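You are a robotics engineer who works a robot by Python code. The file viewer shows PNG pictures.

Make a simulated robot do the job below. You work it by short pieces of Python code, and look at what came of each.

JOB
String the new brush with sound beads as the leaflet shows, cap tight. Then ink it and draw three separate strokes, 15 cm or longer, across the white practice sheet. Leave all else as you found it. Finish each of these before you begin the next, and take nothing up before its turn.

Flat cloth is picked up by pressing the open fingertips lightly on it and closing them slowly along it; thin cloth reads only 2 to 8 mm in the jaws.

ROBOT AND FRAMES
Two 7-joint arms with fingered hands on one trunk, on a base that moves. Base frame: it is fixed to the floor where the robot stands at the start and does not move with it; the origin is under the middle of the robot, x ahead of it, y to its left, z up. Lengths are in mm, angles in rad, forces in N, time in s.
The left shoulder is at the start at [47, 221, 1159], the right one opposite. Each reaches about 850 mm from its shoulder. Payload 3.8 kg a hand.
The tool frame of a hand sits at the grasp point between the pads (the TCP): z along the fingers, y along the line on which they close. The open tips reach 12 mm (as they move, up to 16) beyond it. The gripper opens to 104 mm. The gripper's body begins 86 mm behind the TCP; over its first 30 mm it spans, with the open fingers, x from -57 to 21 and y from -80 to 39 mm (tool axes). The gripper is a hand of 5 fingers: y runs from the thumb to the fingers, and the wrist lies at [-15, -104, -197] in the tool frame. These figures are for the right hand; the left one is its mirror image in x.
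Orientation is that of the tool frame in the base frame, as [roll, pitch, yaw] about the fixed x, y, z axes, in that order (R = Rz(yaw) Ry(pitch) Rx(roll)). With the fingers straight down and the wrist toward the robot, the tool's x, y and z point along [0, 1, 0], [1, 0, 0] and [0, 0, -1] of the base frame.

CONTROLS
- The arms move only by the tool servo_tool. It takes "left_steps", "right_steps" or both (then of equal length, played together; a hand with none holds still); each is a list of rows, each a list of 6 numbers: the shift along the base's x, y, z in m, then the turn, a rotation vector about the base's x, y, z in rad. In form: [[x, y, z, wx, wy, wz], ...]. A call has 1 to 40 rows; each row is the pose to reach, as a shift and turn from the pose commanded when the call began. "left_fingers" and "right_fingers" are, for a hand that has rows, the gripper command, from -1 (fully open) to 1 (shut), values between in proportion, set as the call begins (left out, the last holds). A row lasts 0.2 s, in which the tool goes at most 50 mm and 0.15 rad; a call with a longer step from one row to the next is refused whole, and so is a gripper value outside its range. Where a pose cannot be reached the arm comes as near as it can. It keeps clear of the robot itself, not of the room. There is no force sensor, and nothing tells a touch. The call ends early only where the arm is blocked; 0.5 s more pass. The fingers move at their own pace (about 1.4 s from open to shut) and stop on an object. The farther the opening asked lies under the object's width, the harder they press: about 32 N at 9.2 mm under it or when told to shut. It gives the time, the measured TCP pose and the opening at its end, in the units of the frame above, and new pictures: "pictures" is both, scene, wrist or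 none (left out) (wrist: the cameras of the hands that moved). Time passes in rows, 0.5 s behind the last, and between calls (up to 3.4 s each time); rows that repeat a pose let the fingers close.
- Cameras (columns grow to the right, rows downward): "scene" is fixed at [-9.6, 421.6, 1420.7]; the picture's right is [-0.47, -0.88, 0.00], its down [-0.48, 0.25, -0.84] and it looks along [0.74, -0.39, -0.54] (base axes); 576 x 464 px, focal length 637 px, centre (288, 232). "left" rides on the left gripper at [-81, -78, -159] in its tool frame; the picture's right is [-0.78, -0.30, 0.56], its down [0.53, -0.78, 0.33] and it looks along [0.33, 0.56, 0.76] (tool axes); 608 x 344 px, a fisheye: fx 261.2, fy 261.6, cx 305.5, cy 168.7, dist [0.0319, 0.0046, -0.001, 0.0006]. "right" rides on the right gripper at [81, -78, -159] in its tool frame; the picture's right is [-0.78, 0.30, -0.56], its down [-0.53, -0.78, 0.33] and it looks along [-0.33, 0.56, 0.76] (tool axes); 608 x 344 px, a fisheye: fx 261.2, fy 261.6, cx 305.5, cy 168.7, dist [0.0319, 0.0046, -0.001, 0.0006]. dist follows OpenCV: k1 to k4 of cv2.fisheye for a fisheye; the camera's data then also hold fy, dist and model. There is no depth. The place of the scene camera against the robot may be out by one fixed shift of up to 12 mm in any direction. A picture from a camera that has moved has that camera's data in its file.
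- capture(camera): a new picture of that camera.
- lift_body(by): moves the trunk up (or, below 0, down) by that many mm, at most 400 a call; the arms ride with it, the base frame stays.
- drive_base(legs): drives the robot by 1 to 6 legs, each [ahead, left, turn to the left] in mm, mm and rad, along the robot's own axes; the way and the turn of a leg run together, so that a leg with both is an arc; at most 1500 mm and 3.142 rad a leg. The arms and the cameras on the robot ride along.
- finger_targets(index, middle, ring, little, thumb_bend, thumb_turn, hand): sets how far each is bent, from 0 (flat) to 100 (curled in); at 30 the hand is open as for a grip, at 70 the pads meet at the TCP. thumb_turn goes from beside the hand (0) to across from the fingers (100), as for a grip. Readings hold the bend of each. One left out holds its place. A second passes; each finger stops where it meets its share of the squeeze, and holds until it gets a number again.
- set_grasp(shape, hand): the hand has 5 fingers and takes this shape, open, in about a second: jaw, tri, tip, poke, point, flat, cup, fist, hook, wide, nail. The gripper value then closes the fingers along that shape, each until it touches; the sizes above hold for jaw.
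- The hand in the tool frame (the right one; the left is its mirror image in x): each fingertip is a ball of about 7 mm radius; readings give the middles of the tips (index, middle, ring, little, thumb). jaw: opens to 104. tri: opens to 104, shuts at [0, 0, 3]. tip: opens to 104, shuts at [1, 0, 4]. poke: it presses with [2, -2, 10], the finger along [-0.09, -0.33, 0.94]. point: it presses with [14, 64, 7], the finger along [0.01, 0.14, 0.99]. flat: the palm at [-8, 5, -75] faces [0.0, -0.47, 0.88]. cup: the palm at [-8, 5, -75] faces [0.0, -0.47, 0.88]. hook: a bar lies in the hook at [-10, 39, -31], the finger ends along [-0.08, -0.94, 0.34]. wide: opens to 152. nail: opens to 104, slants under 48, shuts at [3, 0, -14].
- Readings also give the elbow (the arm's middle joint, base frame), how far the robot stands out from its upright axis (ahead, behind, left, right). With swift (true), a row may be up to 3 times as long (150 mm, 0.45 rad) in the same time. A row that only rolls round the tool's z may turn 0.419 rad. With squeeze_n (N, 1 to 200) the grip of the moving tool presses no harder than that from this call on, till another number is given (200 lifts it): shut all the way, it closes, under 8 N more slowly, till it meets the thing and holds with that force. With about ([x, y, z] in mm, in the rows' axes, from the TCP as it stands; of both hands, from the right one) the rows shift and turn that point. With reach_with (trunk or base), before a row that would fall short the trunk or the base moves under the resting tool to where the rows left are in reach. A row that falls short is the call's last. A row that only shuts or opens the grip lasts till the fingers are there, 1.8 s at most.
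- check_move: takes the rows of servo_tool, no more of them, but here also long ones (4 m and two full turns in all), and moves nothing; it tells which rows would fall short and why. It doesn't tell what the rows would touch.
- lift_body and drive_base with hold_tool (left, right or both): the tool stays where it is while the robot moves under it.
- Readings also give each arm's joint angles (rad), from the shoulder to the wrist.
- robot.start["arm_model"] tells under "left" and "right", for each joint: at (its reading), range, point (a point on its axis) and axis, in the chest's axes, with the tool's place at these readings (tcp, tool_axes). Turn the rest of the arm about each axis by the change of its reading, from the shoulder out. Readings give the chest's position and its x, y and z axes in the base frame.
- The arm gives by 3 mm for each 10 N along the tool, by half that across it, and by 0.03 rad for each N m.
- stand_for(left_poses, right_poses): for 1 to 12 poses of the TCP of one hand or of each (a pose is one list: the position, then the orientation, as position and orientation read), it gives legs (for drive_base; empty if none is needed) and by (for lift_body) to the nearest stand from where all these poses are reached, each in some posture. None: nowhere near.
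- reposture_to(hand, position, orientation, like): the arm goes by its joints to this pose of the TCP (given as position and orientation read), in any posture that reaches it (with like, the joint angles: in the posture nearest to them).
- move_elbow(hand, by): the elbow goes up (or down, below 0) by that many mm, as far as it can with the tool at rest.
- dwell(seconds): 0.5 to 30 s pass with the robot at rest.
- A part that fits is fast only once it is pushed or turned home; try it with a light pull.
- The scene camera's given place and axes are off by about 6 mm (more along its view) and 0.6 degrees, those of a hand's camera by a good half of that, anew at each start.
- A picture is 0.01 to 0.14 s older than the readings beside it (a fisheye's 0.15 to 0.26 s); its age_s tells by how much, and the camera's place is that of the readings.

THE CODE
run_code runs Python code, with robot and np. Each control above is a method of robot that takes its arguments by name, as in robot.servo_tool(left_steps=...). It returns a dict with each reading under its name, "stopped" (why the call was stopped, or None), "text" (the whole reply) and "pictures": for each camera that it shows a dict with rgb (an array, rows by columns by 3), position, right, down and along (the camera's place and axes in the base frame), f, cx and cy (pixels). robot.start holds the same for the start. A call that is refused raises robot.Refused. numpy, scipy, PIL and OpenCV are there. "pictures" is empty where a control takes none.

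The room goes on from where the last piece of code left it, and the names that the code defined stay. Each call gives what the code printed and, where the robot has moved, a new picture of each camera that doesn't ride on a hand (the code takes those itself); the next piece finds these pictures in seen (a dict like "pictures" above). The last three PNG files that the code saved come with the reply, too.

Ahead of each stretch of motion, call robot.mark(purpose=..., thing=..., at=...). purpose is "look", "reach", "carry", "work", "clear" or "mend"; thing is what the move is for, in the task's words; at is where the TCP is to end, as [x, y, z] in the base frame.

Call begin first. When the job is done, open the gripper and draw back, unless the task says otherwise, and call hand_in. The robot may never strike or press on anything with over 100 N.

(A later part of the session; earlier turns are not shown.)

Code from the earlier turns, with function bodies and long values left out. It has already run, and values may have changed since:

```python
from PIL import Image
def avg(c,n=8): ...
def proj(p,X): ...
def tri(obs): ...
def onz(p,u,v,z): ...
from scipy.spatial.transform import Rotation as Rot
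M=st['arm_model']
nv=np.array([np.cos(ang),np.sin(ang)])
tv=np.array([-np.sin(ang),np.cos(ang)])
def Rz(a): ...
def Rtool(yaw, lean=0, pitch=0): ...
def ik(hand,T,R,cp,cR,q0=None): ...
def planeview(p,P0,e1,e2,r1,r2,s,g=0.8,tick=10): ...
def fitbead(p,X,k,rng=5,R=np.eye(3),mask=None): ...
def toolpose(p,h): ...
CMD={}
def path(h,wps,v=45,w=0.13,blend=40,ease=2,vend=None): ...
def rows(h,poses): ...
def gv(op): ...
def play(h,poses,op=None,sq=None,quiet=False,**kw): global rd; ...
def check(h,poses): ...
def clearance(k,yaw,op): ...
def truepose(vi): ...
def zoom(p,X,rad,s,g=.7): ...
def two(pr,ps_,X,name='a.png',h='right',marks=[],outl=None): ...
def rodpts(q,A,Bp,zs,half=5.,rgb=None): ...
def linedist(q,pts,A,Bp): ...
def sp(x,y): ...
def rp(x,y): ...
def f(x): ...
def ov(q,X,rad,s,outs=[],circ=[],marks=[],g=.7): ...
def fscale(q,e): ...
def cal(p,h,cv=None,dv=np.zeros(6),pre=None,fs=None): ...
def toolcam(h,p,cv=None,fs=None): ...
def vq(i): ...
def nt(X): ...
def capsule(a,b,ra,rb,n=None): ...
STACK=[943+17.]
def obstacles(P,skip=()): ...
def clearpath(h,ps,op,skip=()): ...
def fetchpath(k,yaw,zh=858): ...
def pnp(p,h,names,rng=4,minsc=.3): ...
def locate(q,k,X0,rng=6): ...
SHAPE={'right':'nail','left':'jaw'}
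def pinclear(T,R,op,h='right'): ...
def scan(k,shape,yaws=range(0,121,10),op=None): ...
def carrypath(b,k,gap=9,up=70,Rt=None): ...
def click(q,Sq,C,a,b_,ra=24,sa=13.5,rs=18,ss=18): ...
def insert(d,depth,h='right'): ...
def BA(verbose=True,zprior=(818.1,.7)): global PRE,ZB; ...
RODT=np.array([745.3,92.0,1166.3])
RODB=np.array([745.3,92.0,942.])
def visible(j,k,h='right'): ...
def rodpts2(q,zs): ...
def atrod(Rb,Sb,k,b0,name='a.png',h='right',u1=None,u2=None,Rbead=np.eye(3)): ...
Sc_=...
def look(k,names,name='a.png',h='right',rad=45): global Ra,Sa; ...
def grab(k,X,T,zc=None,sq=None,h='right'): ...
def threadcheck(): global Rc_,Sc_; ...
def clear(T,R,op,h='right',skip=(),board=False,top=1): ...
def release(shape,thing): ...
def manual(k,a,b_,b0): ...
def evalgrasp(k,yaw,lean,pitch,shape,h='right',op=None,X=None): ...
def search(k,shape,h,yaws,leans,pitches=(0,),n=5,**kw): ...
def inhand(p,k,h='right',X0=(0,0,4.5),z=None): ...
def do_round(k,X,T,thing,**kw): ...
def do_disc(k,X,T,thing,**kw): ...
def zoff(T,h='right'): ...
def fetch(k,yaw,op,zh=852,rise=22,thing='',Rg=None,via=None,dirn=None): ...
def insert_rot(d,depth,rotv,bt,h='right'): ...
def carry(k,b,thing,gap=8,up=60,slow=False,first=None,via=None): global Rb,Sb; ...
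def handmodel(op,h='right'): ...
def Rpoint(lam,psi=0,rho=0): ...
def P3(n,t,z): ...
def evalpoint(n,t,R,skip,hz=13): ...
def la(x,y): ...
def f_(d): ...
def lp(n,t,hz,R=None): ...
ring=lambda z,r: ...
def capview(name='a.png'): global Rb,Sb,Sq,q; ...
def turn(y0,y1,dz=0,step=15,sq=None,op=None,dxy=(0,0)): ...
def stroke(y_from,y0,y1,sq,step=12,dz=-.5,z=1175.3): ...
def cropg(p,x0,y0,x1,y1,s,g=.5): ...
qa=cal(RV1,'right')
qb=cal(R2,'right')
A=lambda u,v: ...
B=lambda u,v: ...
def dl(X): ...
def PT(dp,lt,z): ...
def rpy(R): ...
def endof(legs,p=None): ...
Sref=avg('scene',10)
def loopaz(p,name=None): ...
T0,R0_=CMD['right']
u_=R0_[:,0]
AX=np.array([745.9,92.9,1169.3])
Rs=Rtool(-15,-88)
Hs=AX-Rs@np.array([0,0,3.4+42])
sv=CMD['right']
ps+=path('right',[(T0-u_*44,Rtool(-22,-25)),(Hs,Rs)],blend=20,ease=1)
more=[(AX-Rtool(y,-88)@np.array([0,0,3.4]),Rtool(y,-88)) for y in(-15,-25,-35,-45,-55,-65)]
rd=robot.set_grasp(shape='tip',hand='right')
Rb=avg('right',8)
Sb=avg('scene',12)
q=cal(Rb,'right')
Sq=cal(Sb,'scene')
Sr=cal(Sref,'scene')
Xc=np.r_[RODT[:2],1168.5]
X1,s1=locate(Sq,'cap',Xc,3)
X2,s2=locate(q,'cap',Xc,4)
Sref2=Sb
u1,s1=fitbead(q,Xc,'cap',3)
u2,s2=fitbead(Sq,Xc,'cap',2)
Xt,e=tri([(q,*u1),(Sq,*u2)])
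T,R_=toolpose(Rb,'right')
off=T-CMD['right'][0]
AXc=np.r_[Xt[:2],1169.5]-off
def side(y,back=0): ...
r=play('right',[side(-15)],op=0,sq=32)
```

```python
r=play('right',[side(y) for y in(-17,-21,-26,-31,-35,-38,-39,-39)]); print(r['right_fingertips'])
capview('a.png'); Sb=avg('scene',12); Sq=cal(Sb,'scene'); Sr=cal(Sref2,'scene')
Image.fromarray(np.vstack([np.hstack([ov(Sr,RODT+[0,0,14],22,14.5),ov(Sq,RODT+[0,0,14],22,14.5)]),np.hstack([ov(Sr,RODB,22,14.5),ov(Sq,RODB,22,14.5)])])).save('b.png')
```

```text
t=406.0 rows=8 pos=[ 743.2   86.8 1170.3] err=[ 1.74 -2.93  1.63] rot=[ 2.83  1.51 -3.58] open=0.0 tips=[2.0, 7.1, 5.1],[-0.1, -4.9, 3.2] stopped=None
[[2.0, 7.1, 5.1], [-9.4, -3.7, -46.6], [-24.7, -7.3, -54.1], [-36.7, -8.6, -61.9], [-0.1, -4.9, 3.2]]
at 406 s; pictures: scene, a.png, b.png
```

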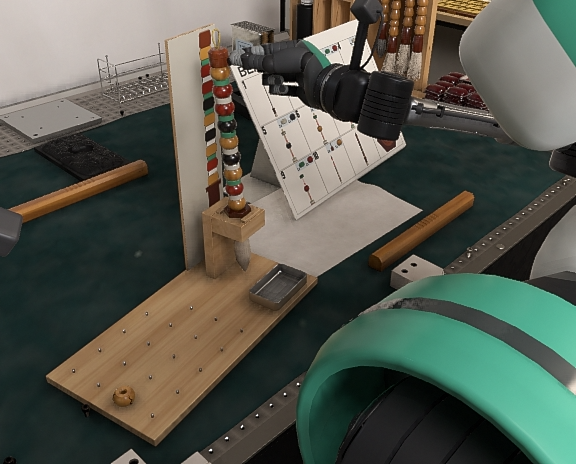

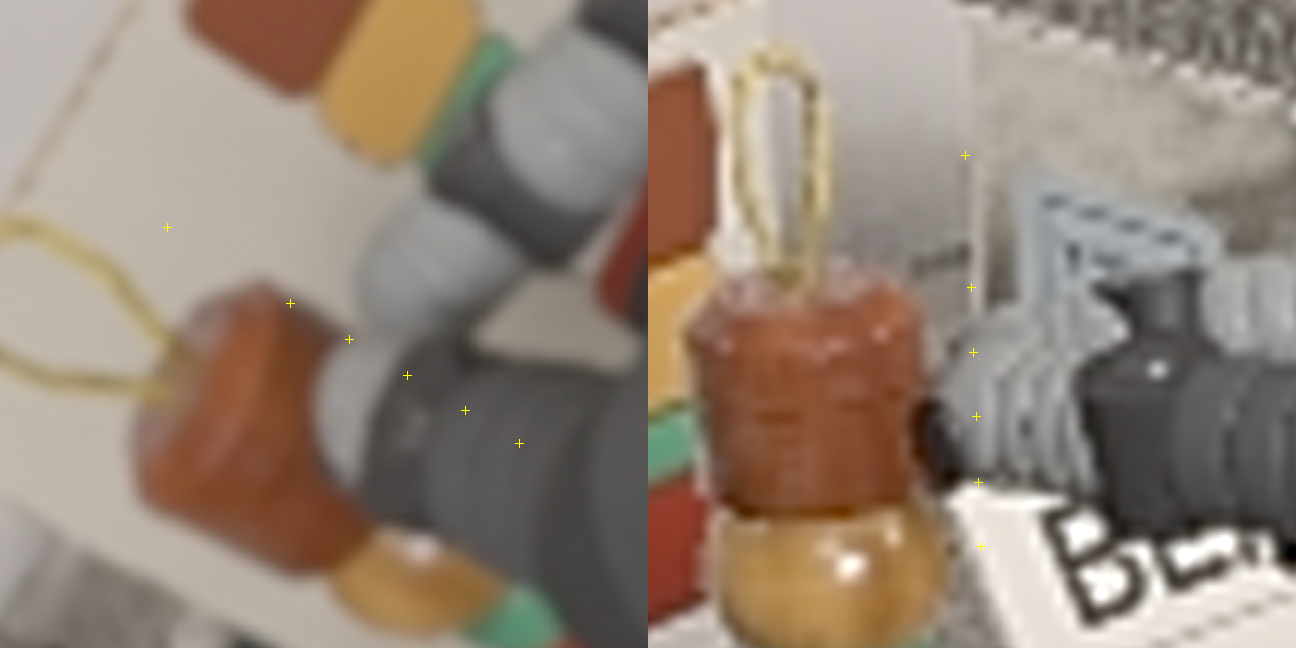

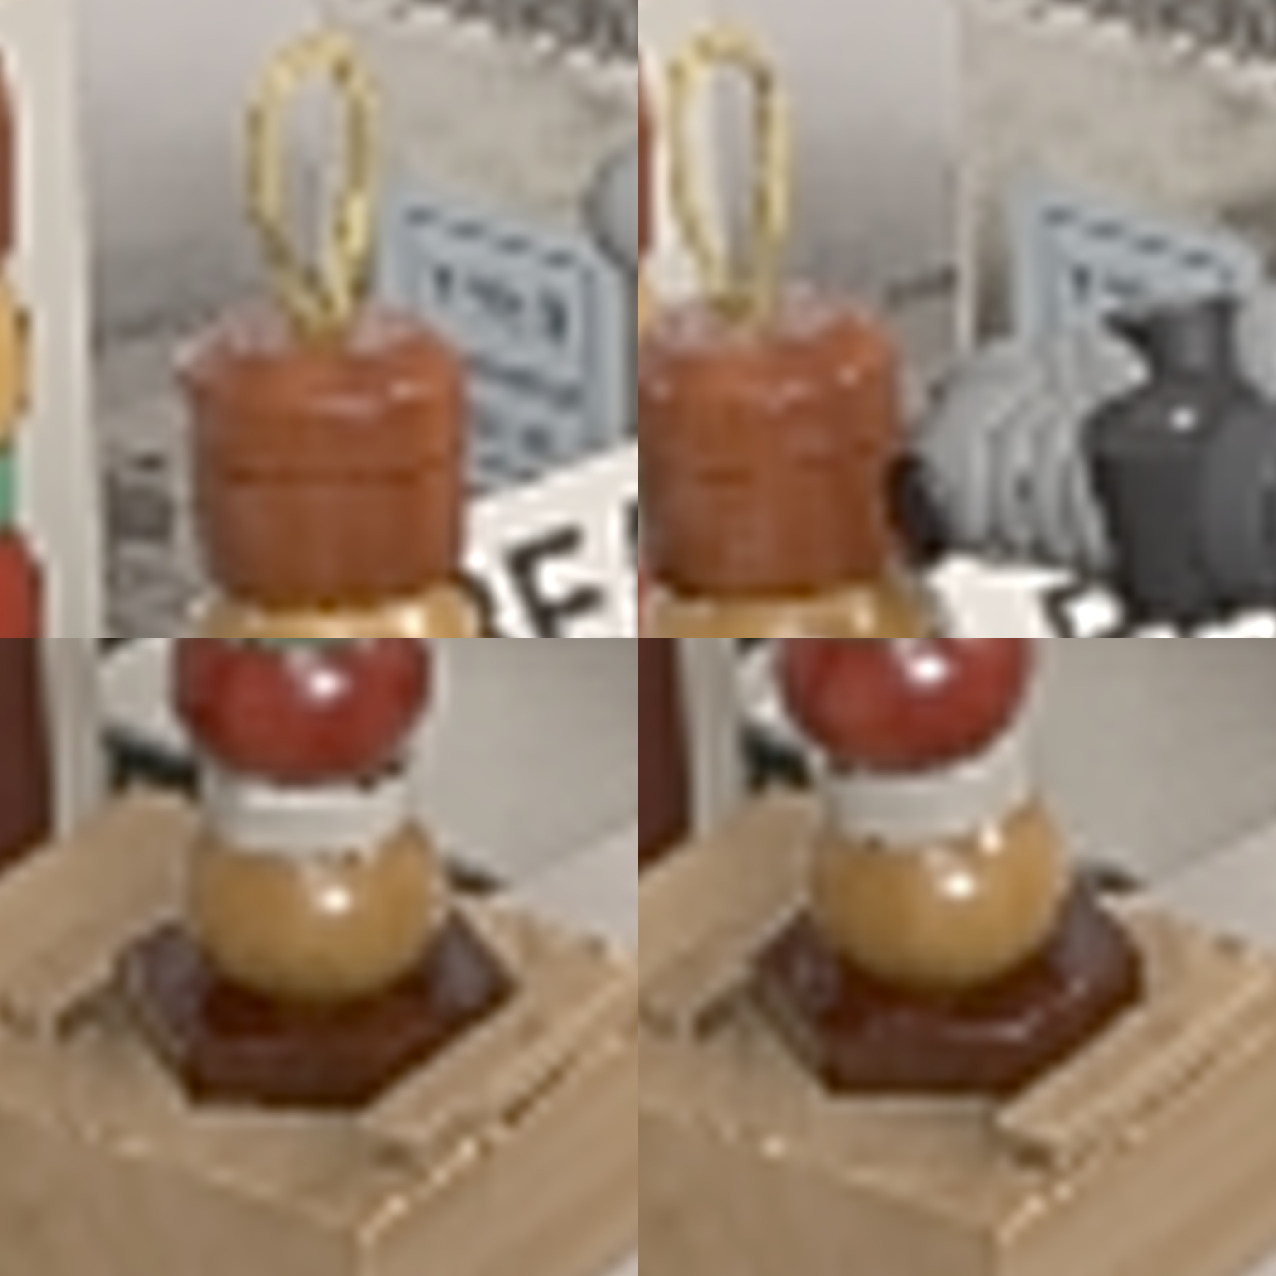

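```python
ims=[planeview(cal(p,'scene'),np.r_[RODT[:2],941.],np.r_[-tv,0],np.r_[nv,0],(-32,32),(-32,32),9.5,g=.55) for p in(Sc_,Sref2)]
Image.fromarray(np.hstack(ims)).save('a.png')
```

```text
at 406 s; pictures: a.png
```

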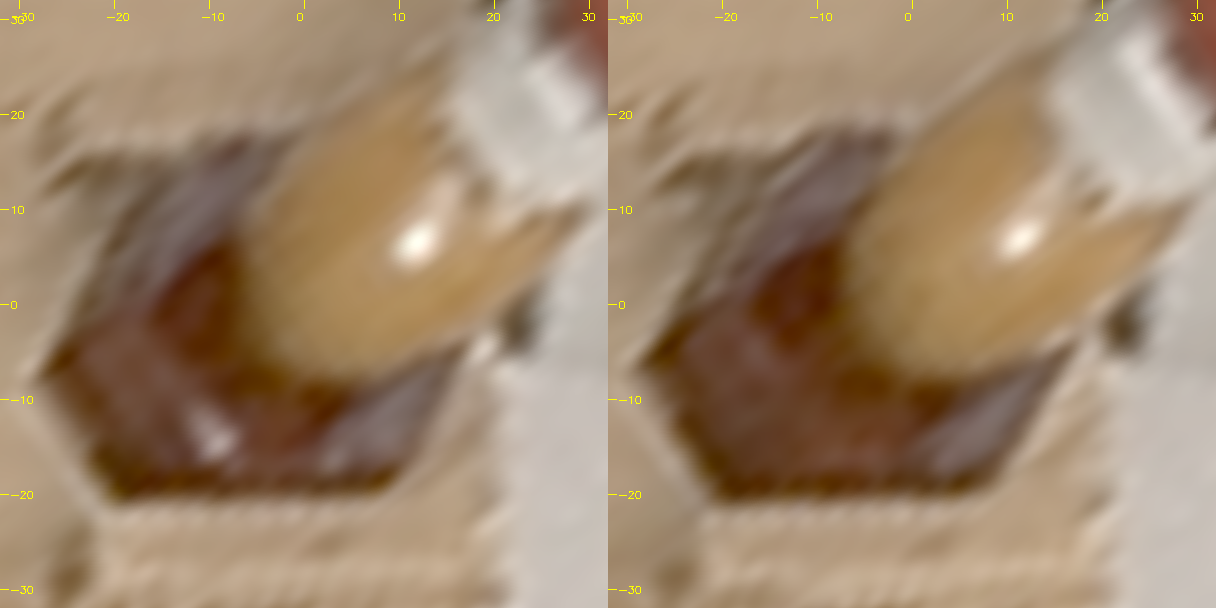

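```python
Sq=cal(Sref2,'scene')
f2=lambda u,v:(u/2-.25,v/2-.25)
TL=tri([(Sq,231.5,64),(qa,*f2(511,98)),(qb,*f2(433,77))]); TR=tri([(Sq,359,19),(qa,*f2(715,35))]); BL=tri([(Sq,296.5,220),(qa,*f2(504,348)),(qb,*f2(468,324))])
for n_,(X_,e_) in zip(('TL','TR','BL'),(TL,TR,BL)): print(n_,X_,dl(X_),e_)
print('BR',dl(onz(Sq,408,147,805)))
print('sheet',[dl(onz(qb,*f2(*u),805)).round() for u in[(321,344),(631,304),(580,247),(552,226)]],[dl(onz(Sq,*u,805)).round() for u in[(422,210),(318,277),(370,184)]])
print('rod',dl(RODT),'pool',[dl(np.array(p)).round() for p in[(1430,-226),(1371,-234),(1373,-406),(1454,-398)]])
LT=320.
def bpose(tip,yaw,pitch=0,lean=0): R=Rtool(yaw,lean,pitch); return (np.array(tip,float)-LT*R[:,2],R)
def P6(p): return [*map(float,p[0]),*rpy(p[1])]
for pit in(0,6,12,18):
    poses=[bpose(PT(760,-660,820),25,pit),bpose(PT(760,-660,900),25,pit),bpose(PT(200,-290,803),70),bpose(PT(290,-290,803),70),bpose(PT(200,-490,803),70),bpose(PT(290,-490,803),70),bpose(np.r_[RODT[:2],822],75),bpose(np.r_[RODT[:2],960],75)]
    r=robot.stand_for(right_poses=[P6(p) for p in poses]); lg=r.get('legs'); e=endof(lg) if lg is not None else None
    print(pit,r['text'].replace('\n',' | ')[:200], None if e is None else (dl(e[:2]).round(),round(np.degrees(e[2]),1)))
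```

```text
TL [1004.2   -16.8  1067.23] [ 472.12 -297.97 1067.23] [array([-1. ,  0.7]), array([-1.1, -0.6]), array([ 2.7, -0.1])]
TR [1153.49 -385.41 1070.98] [ 511.95 -693.66 1070.98] [array([ 0.2, -0.6]), array([-0.4,  0.2])]
BL [870.61 -80.14 803.35] [ 326.12 -321.27  803.35] [array([ 0.2, -0. ]), array([-1.1, -1.2]), array([1.2, 1. ])]
BR [ 371.61 -727.22  805.  ]
sheet [array([ 423., -181.,  805.]), array([ 193., -524.,  805.]), array([ 299., -529.,  805.]), array([ 347., -518.,  805.])] [array([ 184., -518.,  805.]), array([ 176., -219.,  805.]), array([ 319., -527.,  805.])]
rod [ 254.16 -120.88 1166.3 ] pool [array([ 822., -618.]), array([ 763., -609.]), array([ 717., -775.]), array([ 797., -790.])]
0 legs: None | by: None None
6 legs: None | by: None None
12 legs: None | by: None None
18 legs: None | by: None None
at 406 s; pictures: scene
```

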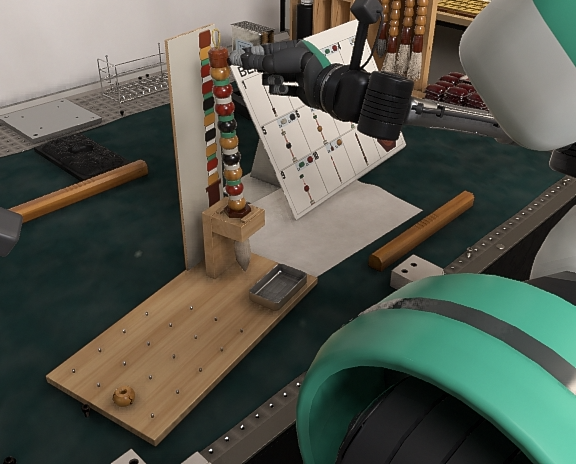

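```python
print(np.array(M['right']['range']).round(2).tolist())
for pit in(0,6,12,18,24):
  for lt in (-660,-740):
    poses=[bpose(PT(765,lt,820),20,pit),bpose(PT(765,lt,880),20,pit)]
    r=robot.stand_for(right_poses=[P6(p) for p in poses]); lg=r.get('legs'); e=endof(lg) if lg is not None else None
    print(pit,lt,r['text'].replace('\n',' | ')[:200], None if e is None else (dl(e[:2]).round(),round(np.degrees(e[2]),1)))
print(rd['chest position'],rd['chest axes'])
```

```text
[[-1.15, 2.97], [-0.4, 2.57], [-2.57, 2.57], [0.03, 2.51], [-2.86, 2.86], [-2.01, 2.01], [-3.0, 3.0]]
0 -660 legs: None | by: None None
0 -740 legs: None | by: None None
6 -660 legs: None | by: None None
6 -740 legs: None | by: None None
12 -660 legs: [[150.0, -675.0, 0.0], [0.0, 0.0, 1.571]] | by: 200.0 (array([-203., -684.]), np.float64(105.8))
12 -740 legs: [[150.0, -750.0, 0.0], [0.0, 0.0, 1.571]] | by: 200.0 (array([-203., -759.]), np.float64(105.8))
18 -660 legs: [[150.0, -675.0, 0.0], [0.0, 0.0, 1.571]] | by: 100.0 (array([-203., -684.]), np.float64(105.8))
18 -740 legs: [[150.0, -750.0, 0.0], [0.0, 0.0, 1.571]] | by: 100.0 (array([-203., -759.]), np.float64(105.8))
24 -660 legs: [[150.0, -525.0, 0.0], [0.0, 0.0, 1.571]] | by: 100.0 (array([-201., -534.]), np.float64(105.8))
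24 -740 legs: [[150.0, -600.0, 0.0], [0.0, 0.0, 1.571]] | by: 100.0 (array([-202., -609.]), np.float64(105.8))
[141.9, 32.4, 1160.0] [[0.9547, 0.2666, -0.132], [-0.2689, 0.9632, 0.0004], [0.1273, 0.0352, 0.9912]]
at 406 s; pictures: scene
```

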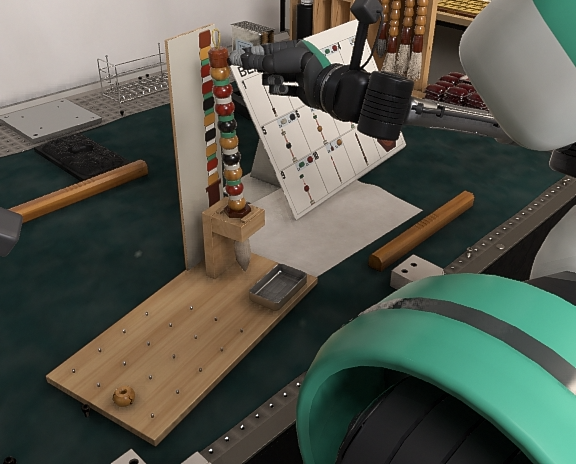

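```python
def chest(D,L,hd,dz):
    pit=np.radians(max(0,7.6-.075*dz)); Z=Rz(np.radians(hd)); return PT(-D,L,1160+dz)+Z@[6,0,0],Z@Rot.from_rotvec([0,pit,0]).as_matrix()
q_now=np.array(rd['right_joint angles']); seeds=[np.array([1.85,.46,-1.14,1.2,1.38,-1.59,.09]),np.array([.7,.9,-.4,1.8,.1,-1.8,.4]),np.array([1.3,1.4,-1.,.8,1.,-1.3,0]),np.array([.2,1.4,0,1.9,1.5,-1.6,0])]
def reach(p,st,q0=None):
    best=None
    for s_ in ([q0] if q0 is not None else [])+seeds:
        qq,e,m=ik('right',p[0],p[1],*st,q0=s_)
        if best is None or (e<1.5,m if e<1.5 else -e)>(best[1]<1.5,best[2] if best[1]<1.5 else -best[1]): best=(qq,e,m)
        if e<1.5 and m>.12: break
    return best
import time; t0=time.time()
for hd in(65,85,100):
  for L in(-560,-660):
    st=chest(208,L,hd,150); s=f'hd{hd} L{L}: '
    for pit in(9,12,15,18,21,24):
        qq,e,m=reach(bpose(PT(765,-670,820),15,pit),st)
        if e<1.5 and m>.1: break
    s+=f'ink pitch {pit} '
    for yw in(106,60,16,-74):
        rs=[reach(bpose(PT(d_,l_,803),yw),st) for d_,l_ in[(205,-490),(205,-300),(290,-300)]]
        s+=f'| y{yw} '+','.join(f'{m:.2f}' if e<1.5 else 'X' for qq,e,m in rs)
    rs=[reach(bpose(np.r_[RODT[:2],z],75),st) for z in(822,955)]
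    s+=' | rod '+','.join(f'{m:.2f}' if e<1.5 else 'X' for qq,e,m in rs); print(s)
print(time.time()-t0)
```

```text
hd65 L-560: ink pitch 9 | y106 X,0.38,0.63| y60 X,0.28,0.46| y16 X,0.34,0.35| y-74 X,X,0.00 | rod 0.78,0.67
hd65 L-660: ink pitch 9 | y106 0.15,0.72,0.89| y60 0.00,0.61,0.69| y16 0.14,0.38,0.40| y-74 X,0.00,X | rod 0.46,0.29
hd85 L-560: ink pitch 9 | y106 X,0.11,0.36| y60 X,0.00,0.18| y16 X,0.10,0.15| y-74 X,0.02,0.00 | rod 0.70,0.55
hd85 L-660: ink pitch 9 | y106 X,0.40,0.62| y60 X,0.33,0.48| y16 X,0.23,0.25| y-74 0.00,0.00,0.00 | rod 0.75,0.62
hd100 L-560: ink pitch 9 | y106 X,X,0.25| y60 X,X,0.04| y16 X,X,0.11| y-74 X,0.00,0.01 | rod 0.48,0.42
hd100 L-660: ink pitch 9 | y106 X,0.22,0.45| y60 X,0.12,0.29| y16 X,0.31,0.12| y-74 0.21,0.00,0.09 | rod 0.71,0.52
8.009407758712769
at 406 s; pictures: none, as the robot has not moved
```

```python
T0,R0_=CMD['right']; z_=R0_[:,2]; RP=Rtool(15); GP=np.array([745.3,92.2,1141.6]); Hs=GP-RP[:,0]*48
ps=[(T0-z_*a,R0_) for a in(2,7,13,19,25)]
sv=CMD['right']; CMD['right']=list(ps[-1])
ps+=path('right',[(T0-z_*46+[8,-8,-4],Rtool(-25,-65)),(Hs,RP)],blend=25,ease=1); CMD['right']=sv
STACK[0]=1181
print(len(ps),clearpath('right',ps,4)); print(clear(Hs,RP,104,top=3)); ch=check('right',ps); print(ch[:100])
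assert ch.startswith('every') and min(clearpath('right',ps,4)[5:])[0]>5
robot.mark(purpose='reach',thing='brush',at=[*map(float,GP)])
play('right',ps)
rd=robot.set_grasp(shape='tri',hand='right'); SHAPE['right']='tri'
Rb=avg('right',8); Sb=avg('scene',12); q=cal(Rb,'right'); Sq=cal(Sb,'scene'); Sr=cal(Sref2,'scene')
Image.fromarray(np.vstack([np.hstack([ov(Sr,RODT+[0,0,14],22,14.5),ov(Sq,RODT+[0,0,14],22,14.5)]),np.hstack([ov(Sr,RODB,22,14.5),ov(Sq,RODB,22,14.5)])])).save('a.png')
Xc=np.r_[RODT[:2],1168.5]; Xa=np.r_[RODT[:2],1150.5]; Xg=np.r_[RODT[:2],1138.]; Xr=np.r_[RODT[:2],1125.5]
outs=[(Xc,'cap'),(Xa,'o4'),(Xg,'g4'),(Xr,'r1')]
Image.fromarray(np.hstack([ov(q,Xa,60,5.4,outs),ov(Sq,Xa,36,9,outs)])).save('c.png')
```

```text
20 [(-12.6, 'stack', 'index'), (-11.7, 'stack', 'index'), (-8.3, 'stack', 'index'), (-3.2, 'stack', 'index'), (2.3, 'stack', 'index'), (7.4, 'stack', 'index'), (11.1, 'stack', 'index'), (17.2, 'stack', 'index'), (23.3, 'stack', 'index'), (27.7, 'stack', 'index'), (26.9, 'stack', 'index'), (26.0, 'stack', 'index'), (25.4, 'stack', 'index'), (25.0, 'stack', 'index'), (25.0, 'stack', 'index'), (25.0, 'stack', 'index'), (25.4, 'stack', 'index'), (26.0, 'stack', 'index'), (26.9, 'stack', 'index'), (26.4, 'stack', 'index')]
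[(7.5, 'strip', 'index'), (35.4, 'stack', 'curl'), (45.9, 'rod', 'curl')]
every row is in reach
right fingertips at the last pose, as now bent (base frame): [[766.0, 49.0, 11
t=410.6 rows=20 pos=[ 758.5   47.3 1140.8] err=[ 0.78  1.46 -0.8 ] rot=[-1.19  4.44 -1.6 ] open=0.0 tips=[4.4, -14.0, -4.9],[-5.2, 11.9, -5.9] stopped=None
at 412 s; pictures: scene, a.png, c.png
```

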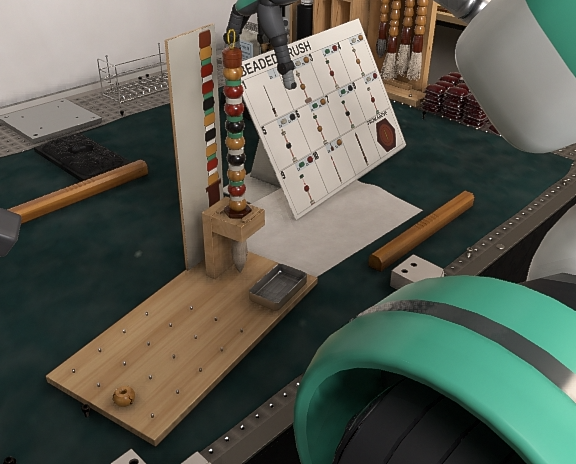

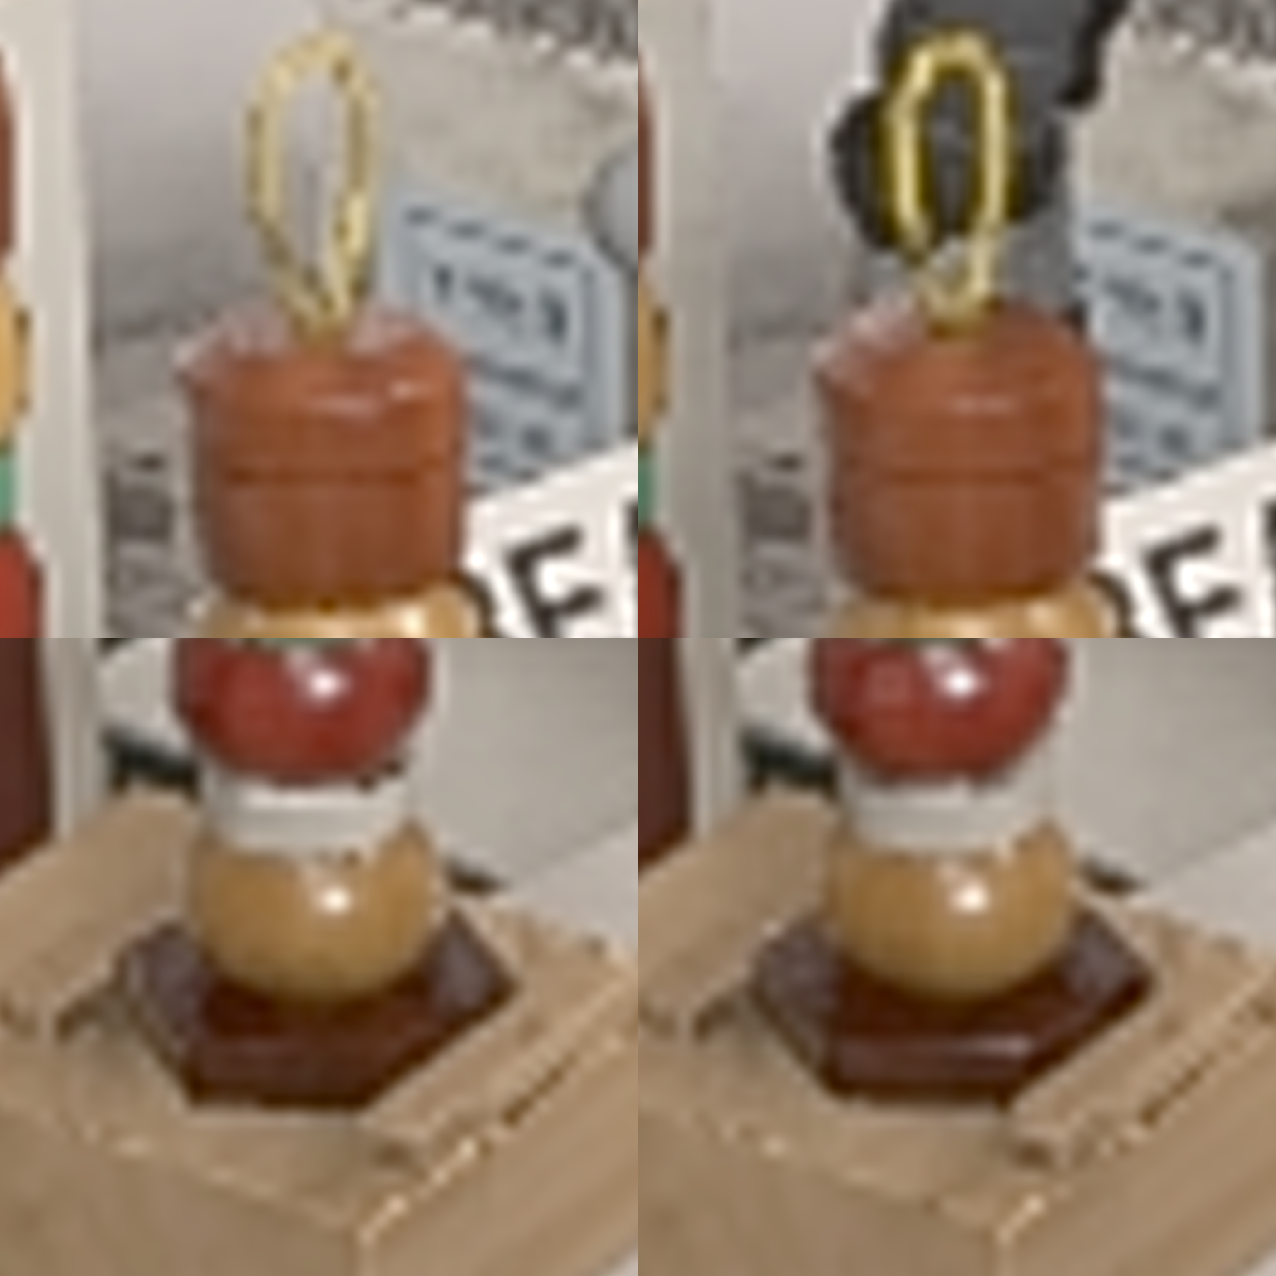

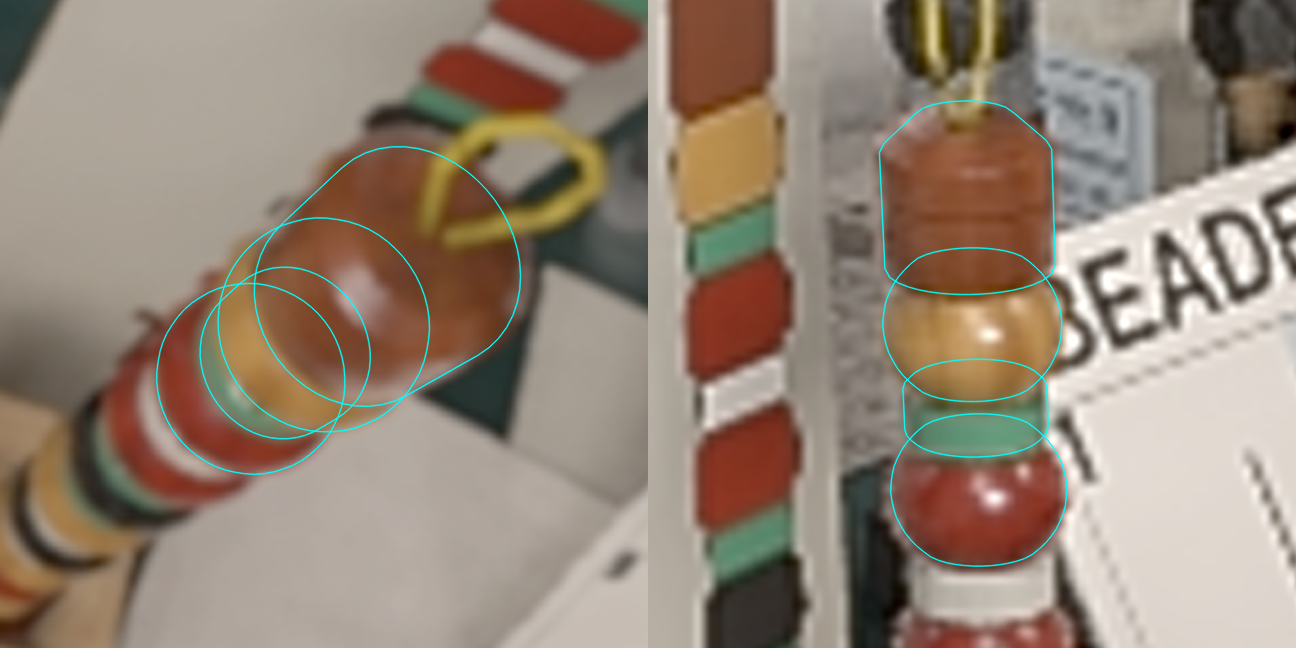

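```python
T,R_=toolpose(Rb,'right'); off=T-CMD['right'][0]; print(off)
G=np.array([745.0,92.0,1141.2])-RP@np.array([0,.8,0])-off; H0=CMD['right'][0]
ps=[(H0+(G-H0)*f,RP) for f in(.04,.14,.34,.58,.8,.94,1,1)]
print(clearpath('right',ps,46))
play('right',ps,op=46)
r=play('right',[(G,RP)],op=0,sq=22); print(r['right_fingertips'])
Rb=avg('right',6); Sb=avg('scene',6); q=cal(Rb,'right'); Sq=cal(Sb,'scene'); T,R_=toolpose(Rb,'right')
tp=[(T+R_@np.array(rd['right_fingertips'][i]),7) for i in(0,1,4)]
Image.fromarray(np.hstack([ov(q,Xa,60,5.4,outs,tp),ov(Sq,Xa,36,9,[],tp)])).save('c.png')
RG0,SG0=Rb,Sb; Image.fromarray(cropg(Rb,0,0,608,344,2,.8)).save('b.png')
```

```text
[-0.36  1.24 -1.51]
[(33.0, 'stack', 'index'), (28.9, 'stack', 'curl'), (19.6, 'stack', 'curl'), (8.4, 'stack', 'curl'), (-1.8, 'stack', 'curl'), (-8.3, 'stack', 'curl'), (-11.1, 'stack', 'curl'), (-11.1, 'stack', 'curl')]
t=413.7 rows=8 pos=[ 747.3   87.6 1142. ] err=[ 2.71 -2.95 -0.71] rot=[ 1.27  3.02 -3.59] open=45.6 tips=[8.5, 30.4, 2.8],[-0.1, -30.4, 3.1] stopped=None
t=415.7 rows=1 pos=[ 747.6   87.5 1141.8] err=[ 3.01 -3.05 -0.91] rot=[-0.67  2.51 -3.6 ] open=13.1 tips=[7.8, 9.4, 1.5],[0.8, -2.8, -2.8] stopped=None
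[[7.8, 9.4, 1.5], [-9.6, 1.9, 0.5], [-24.7, -6.9, -57.8], [-35.8, -8.0, -64.5], [0.8, -2.8, -2.8]]
at 417 s; pictures: scene, c.png, b.png
```

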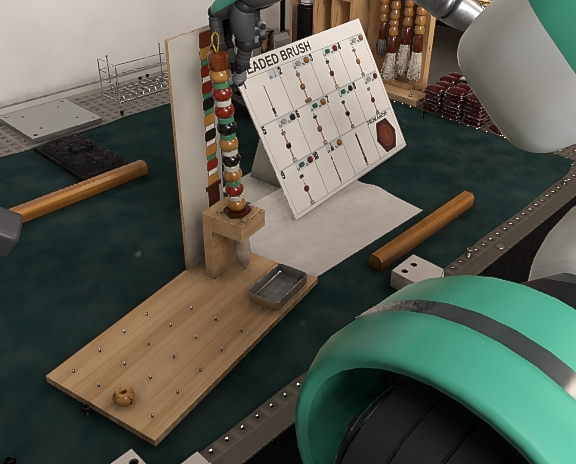

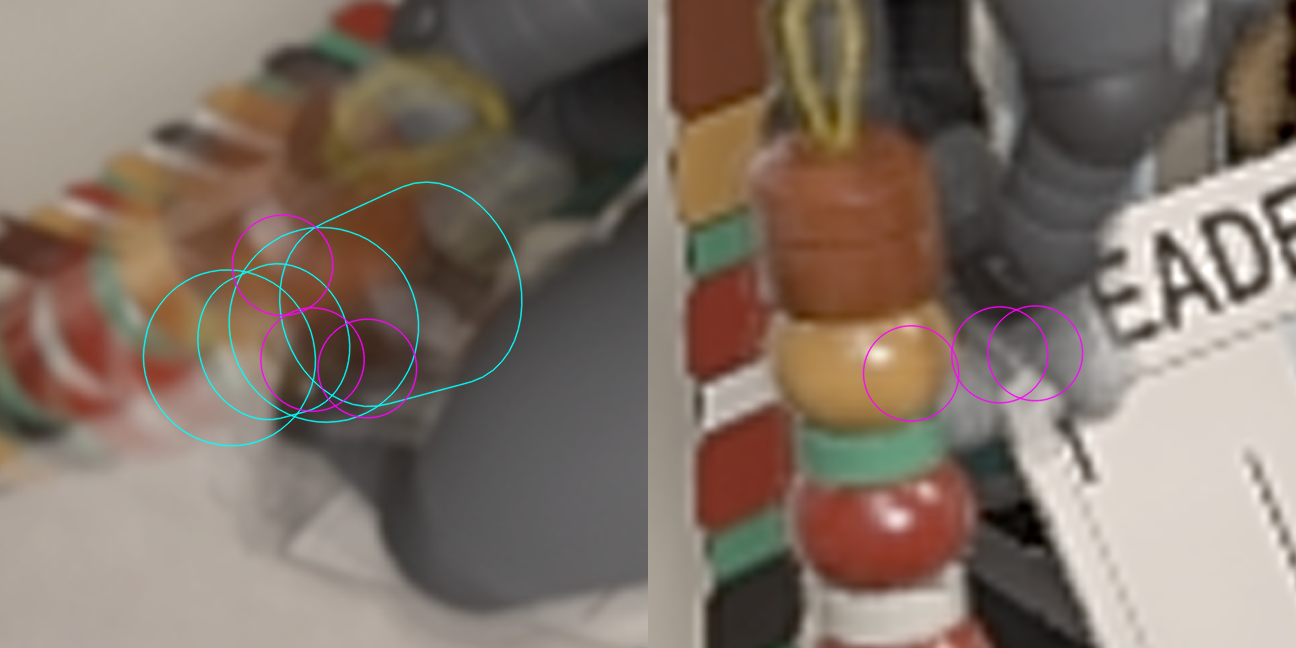

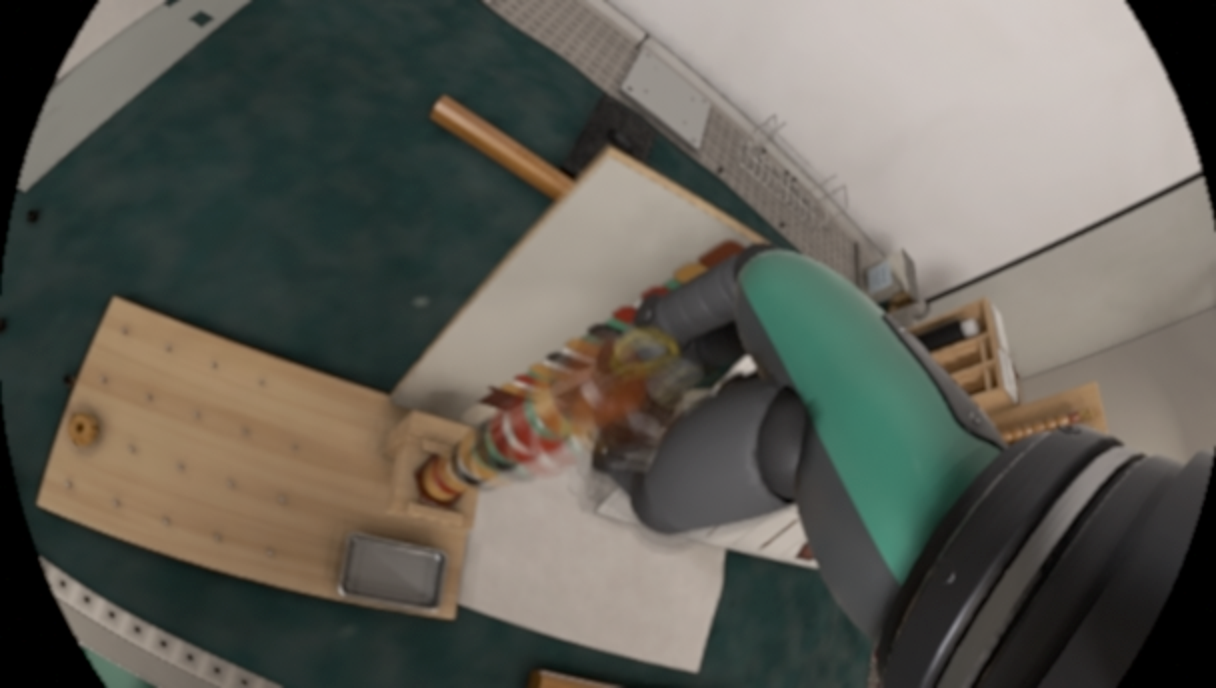

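```python
Rb=avg('right',3); Sb=avg('scene',3); q=cal(Rb,'right'); Sq=cal(Sb,'scene')
Image.fromarray(np.hstack([ov(q,Xa,60,5.4),ov(Sq,Xa,36,9)])).save('c.png')
T0,R0_=CMD['right']; u_=R0_[:,0]; RH=Rtool(-55,-90); AXH=np.array([745.2,92.1,1158.])
def hpose(y,z,R=None,ax=None): R=RH if R is None else R; return ((AXH if ax is None else ax)-R@np.array([0,y,z]),R)
Hs=hpose(-22,46)[0]; print(Hs-AXH,T0-AXH)
ps=[(T0-u_*a,R0_) for a in(2,7,13,19,25)]
sv=CMD['right']; CMD['right']=list(ps[-1])
ps+=path('right',[(T0-u_*48+[-10,0,2],Rtool(5,-18)),(AXH+[-27,-46,-6],Rtool(-25,-55)),(Hs,RH)],blend=25,ease=1); CMD['right']=sv
SHAPE['right']='tip'; c=clearpath('right',ps,4); print(len(ps),c); ch=check('right',ps+[hpose(10,-55)]); print(ch[:200])
```

```text
[-25.06 -44.41   0.  ] [ -0.61  -1.55 -15.29]
22 [(-12.1, 'stack', 'index'), (-11.1, 'stack', 'index'), (-7.7, 'stack', 'index'), (-2.6, 'stack', 'index'), (2.9, 'stack', 'index'), (7.9, 'stack', 'index'), (11.9, 'stack', 'index'), (18.7, 'stack', 'index'), (24.6, 'stack', 'index'), (26.1, 'stack', 'index'), (26.1, 'stack', 'index'), (26.2, 'stack', 'index'), (26.7, 'stack', 'index'), (27.6, 'stack', 'index'), (28.9, 'stack', 'index'), (30.1, 'stack', 'index'), (29.5, 'stack', 'thumb'), (28.2, 'stack', 'thumb'), (27.0, 'stack', 'thumb'), (25.9, 'stack', 'thumb'), (24.8, 'stack', 'thumb'), (24.3, 'stack', 'thumb')]
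every row is in reach
right fingertips at the last pose, as now bent (base frame): [[785.0, 134.0, 1166.0], [778.0, 136.0, 1148.0], [730.0, 96.0, 1133.0], [725.0, 95.0, 1120.0], [791.0, 109.0, 1159.0]
at 422 s; pictures: scene, c.png
```

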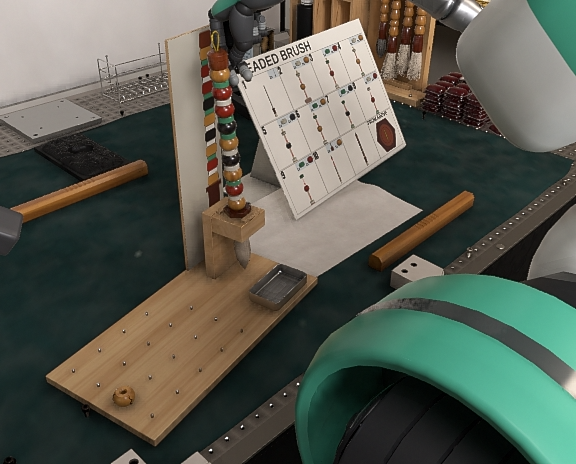

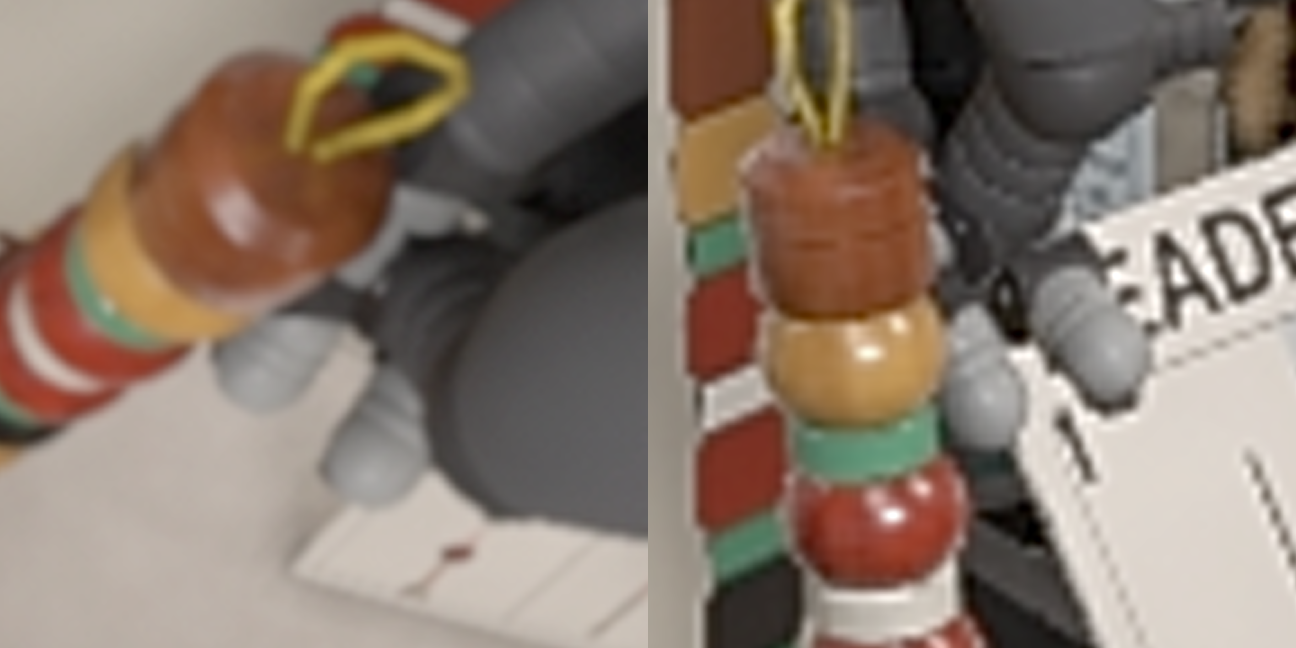

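```python
robot.mark(purpose='mend',thing='brush',at=[*map(float,Hs)])
play('right',ps)
rd=robot.set_grasp(shape='hook',hand='right'); SHAPE['right']='hook'; rd=robot.capture(camera='right') if False else rd
print(rd['right_fingertips'],rd['right_bend'],rd['right_opening'])
_=avg('right',2); Rb=avg('right',6); Sb=avg('scene',6); q=cal(Rb,'right'); Sq=cal(Sb,'scene'); T,R_=toolpose(Rb,'right')
r=robot.capture(camera='right'); print({k:v for k,v in r.items() if k in('right_fingertips','right_bend','right_opening','clock')})
tp=[(T+R_@np.array(f),7) for f in r.get('right_fingertips',rd['right_fingertips'])]
Image.fromarray(ov(q,T+R_@[0,0,-40],125,4,outs,tp)).save('a.png'); Image.fromarray(ov(Sq,T+R_@[0,0,-40]+[0,0,-25],75,7,outs,tp)).save('b.png')
```

```text
t=426.5 rows=22 pos=[ 720.9   46.8 1158.8] err=[ 0.76 -0.89  0.8 ] rot=[ 3.25 -1.97  0.73] open=0.1 tips=[6.7, -5.2, -1.0],[0.9, 19.8, -8.2] stopped=None
[[7.8, 35.1, -15.2], [-10.6, 41.2, -7.8], [-27.8, 33.1, -15.2], [-48.1, 26.5, -27.9], [47.9, 49.8, -41.6]] [56.0, 48.0, 56.0, 61.0, 34.0, 14.0] 39.9
{}
at 428 s; pictures: scene, a.png, b.png
```

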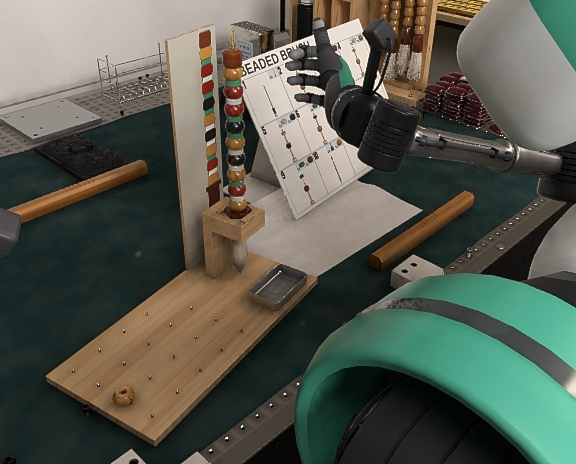

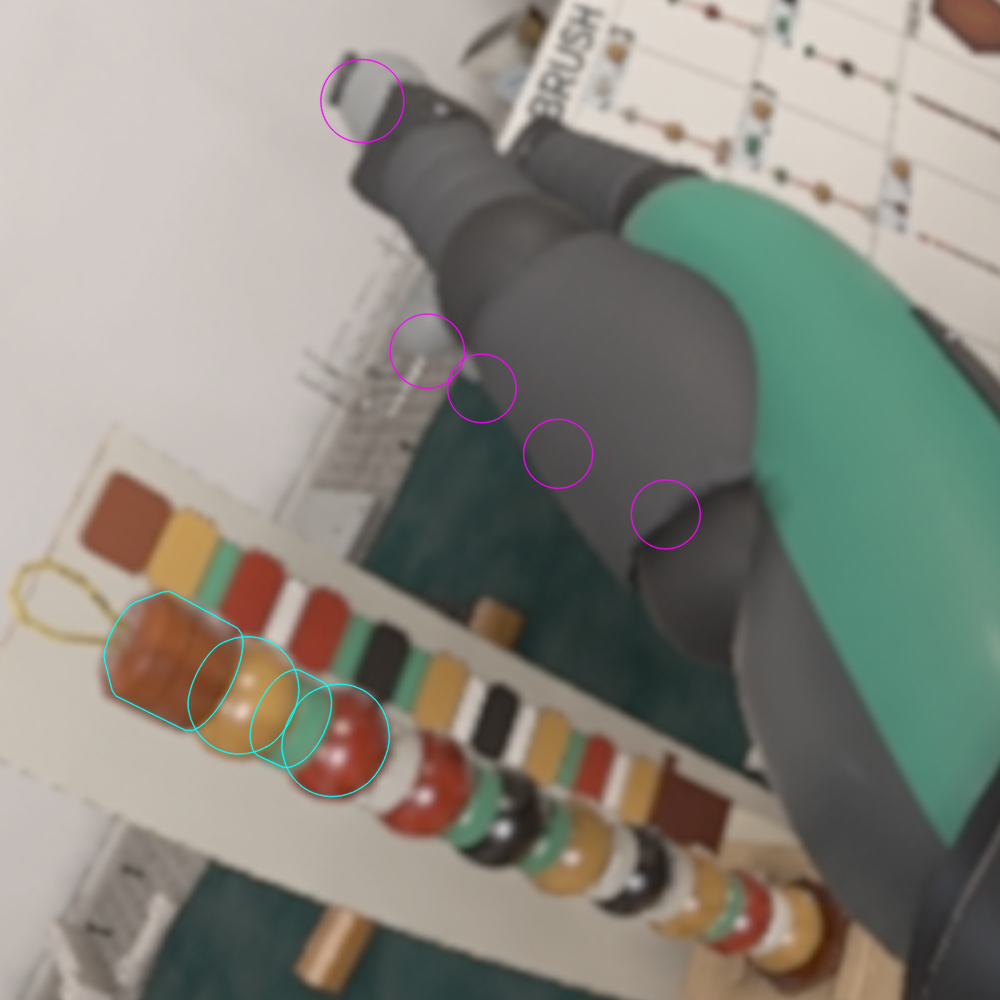

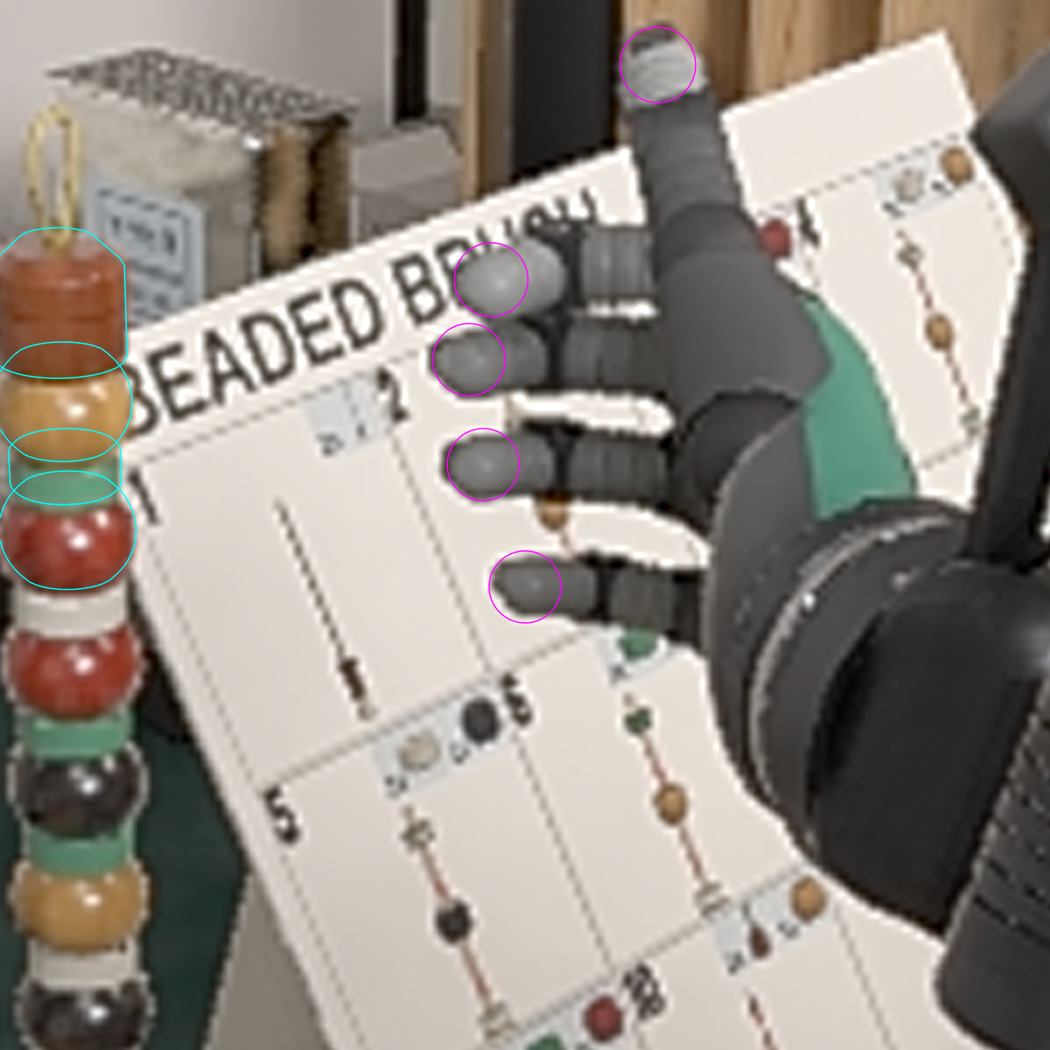

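```python
ch_=T+R_@[0,0,-40]; cs_=ch_+[0,0,-25]
uh=lambda u,v:proj(q,ch_)+(np.array([u,v])-500)/4; us=lambda u,v:proj(Sq,cs_)+(np.array([u,v])-525)/7
for nm_,a_,b_,rh in[('ip',(420,145),(672,130),55),('mcp',(530,280),(715,265),88),('meta',(615,390),(745,350),145),('cmc',(725,570),(745,462),92)]:
    X_,e_=tri([(q,*uh(*a_)),(Sq,*us(*b_))]); print(nm_,R_.T@(X_-T),e_,'r',round(rh/4/261*np.linalg.norm(X_-q['position']),1))
print('scene cam in tool',R_.T@(Sq['position']-T))
mk=[T+R_@np.array([x,y,z]) for x in range(-60,41,10) for y,z in[(5,-75)]]+[T+R_@np.array([x,22,-66]) for x in range(-60,41,10)]
Image.fromarray(np.hstack([ov(q,T+R_@[0,0,-70],110,2.9,[],[],mk,g=.5),ov(Sq,T+R_@[-10,0,-70],55,5.8,[],[],mk,g=.45)])).save('a.png')
```

```text
ip [ 38.11  42.88 -48.07] [array([-0.3, -0.3]), array([-0. ,  0.2])] r 8.9
mcp [ 25.76  10.24 -71.57] [array([0.4, 0.1]), array([-0.1, -0.2])] r 11.4
meta [ 18.44  -8.16 -85.16] [array([2.3, 0.5]), array([-0.5, -0.7])] r 16.6
cmc [  4.98 -26.04 -93.31] [array([2.7, 0.1]), array([-0.7, -0.7])] r 10.0
scene cam in tool [ 267.86 -722.11 -380.06]
at 428 s; pictures: a.png
```

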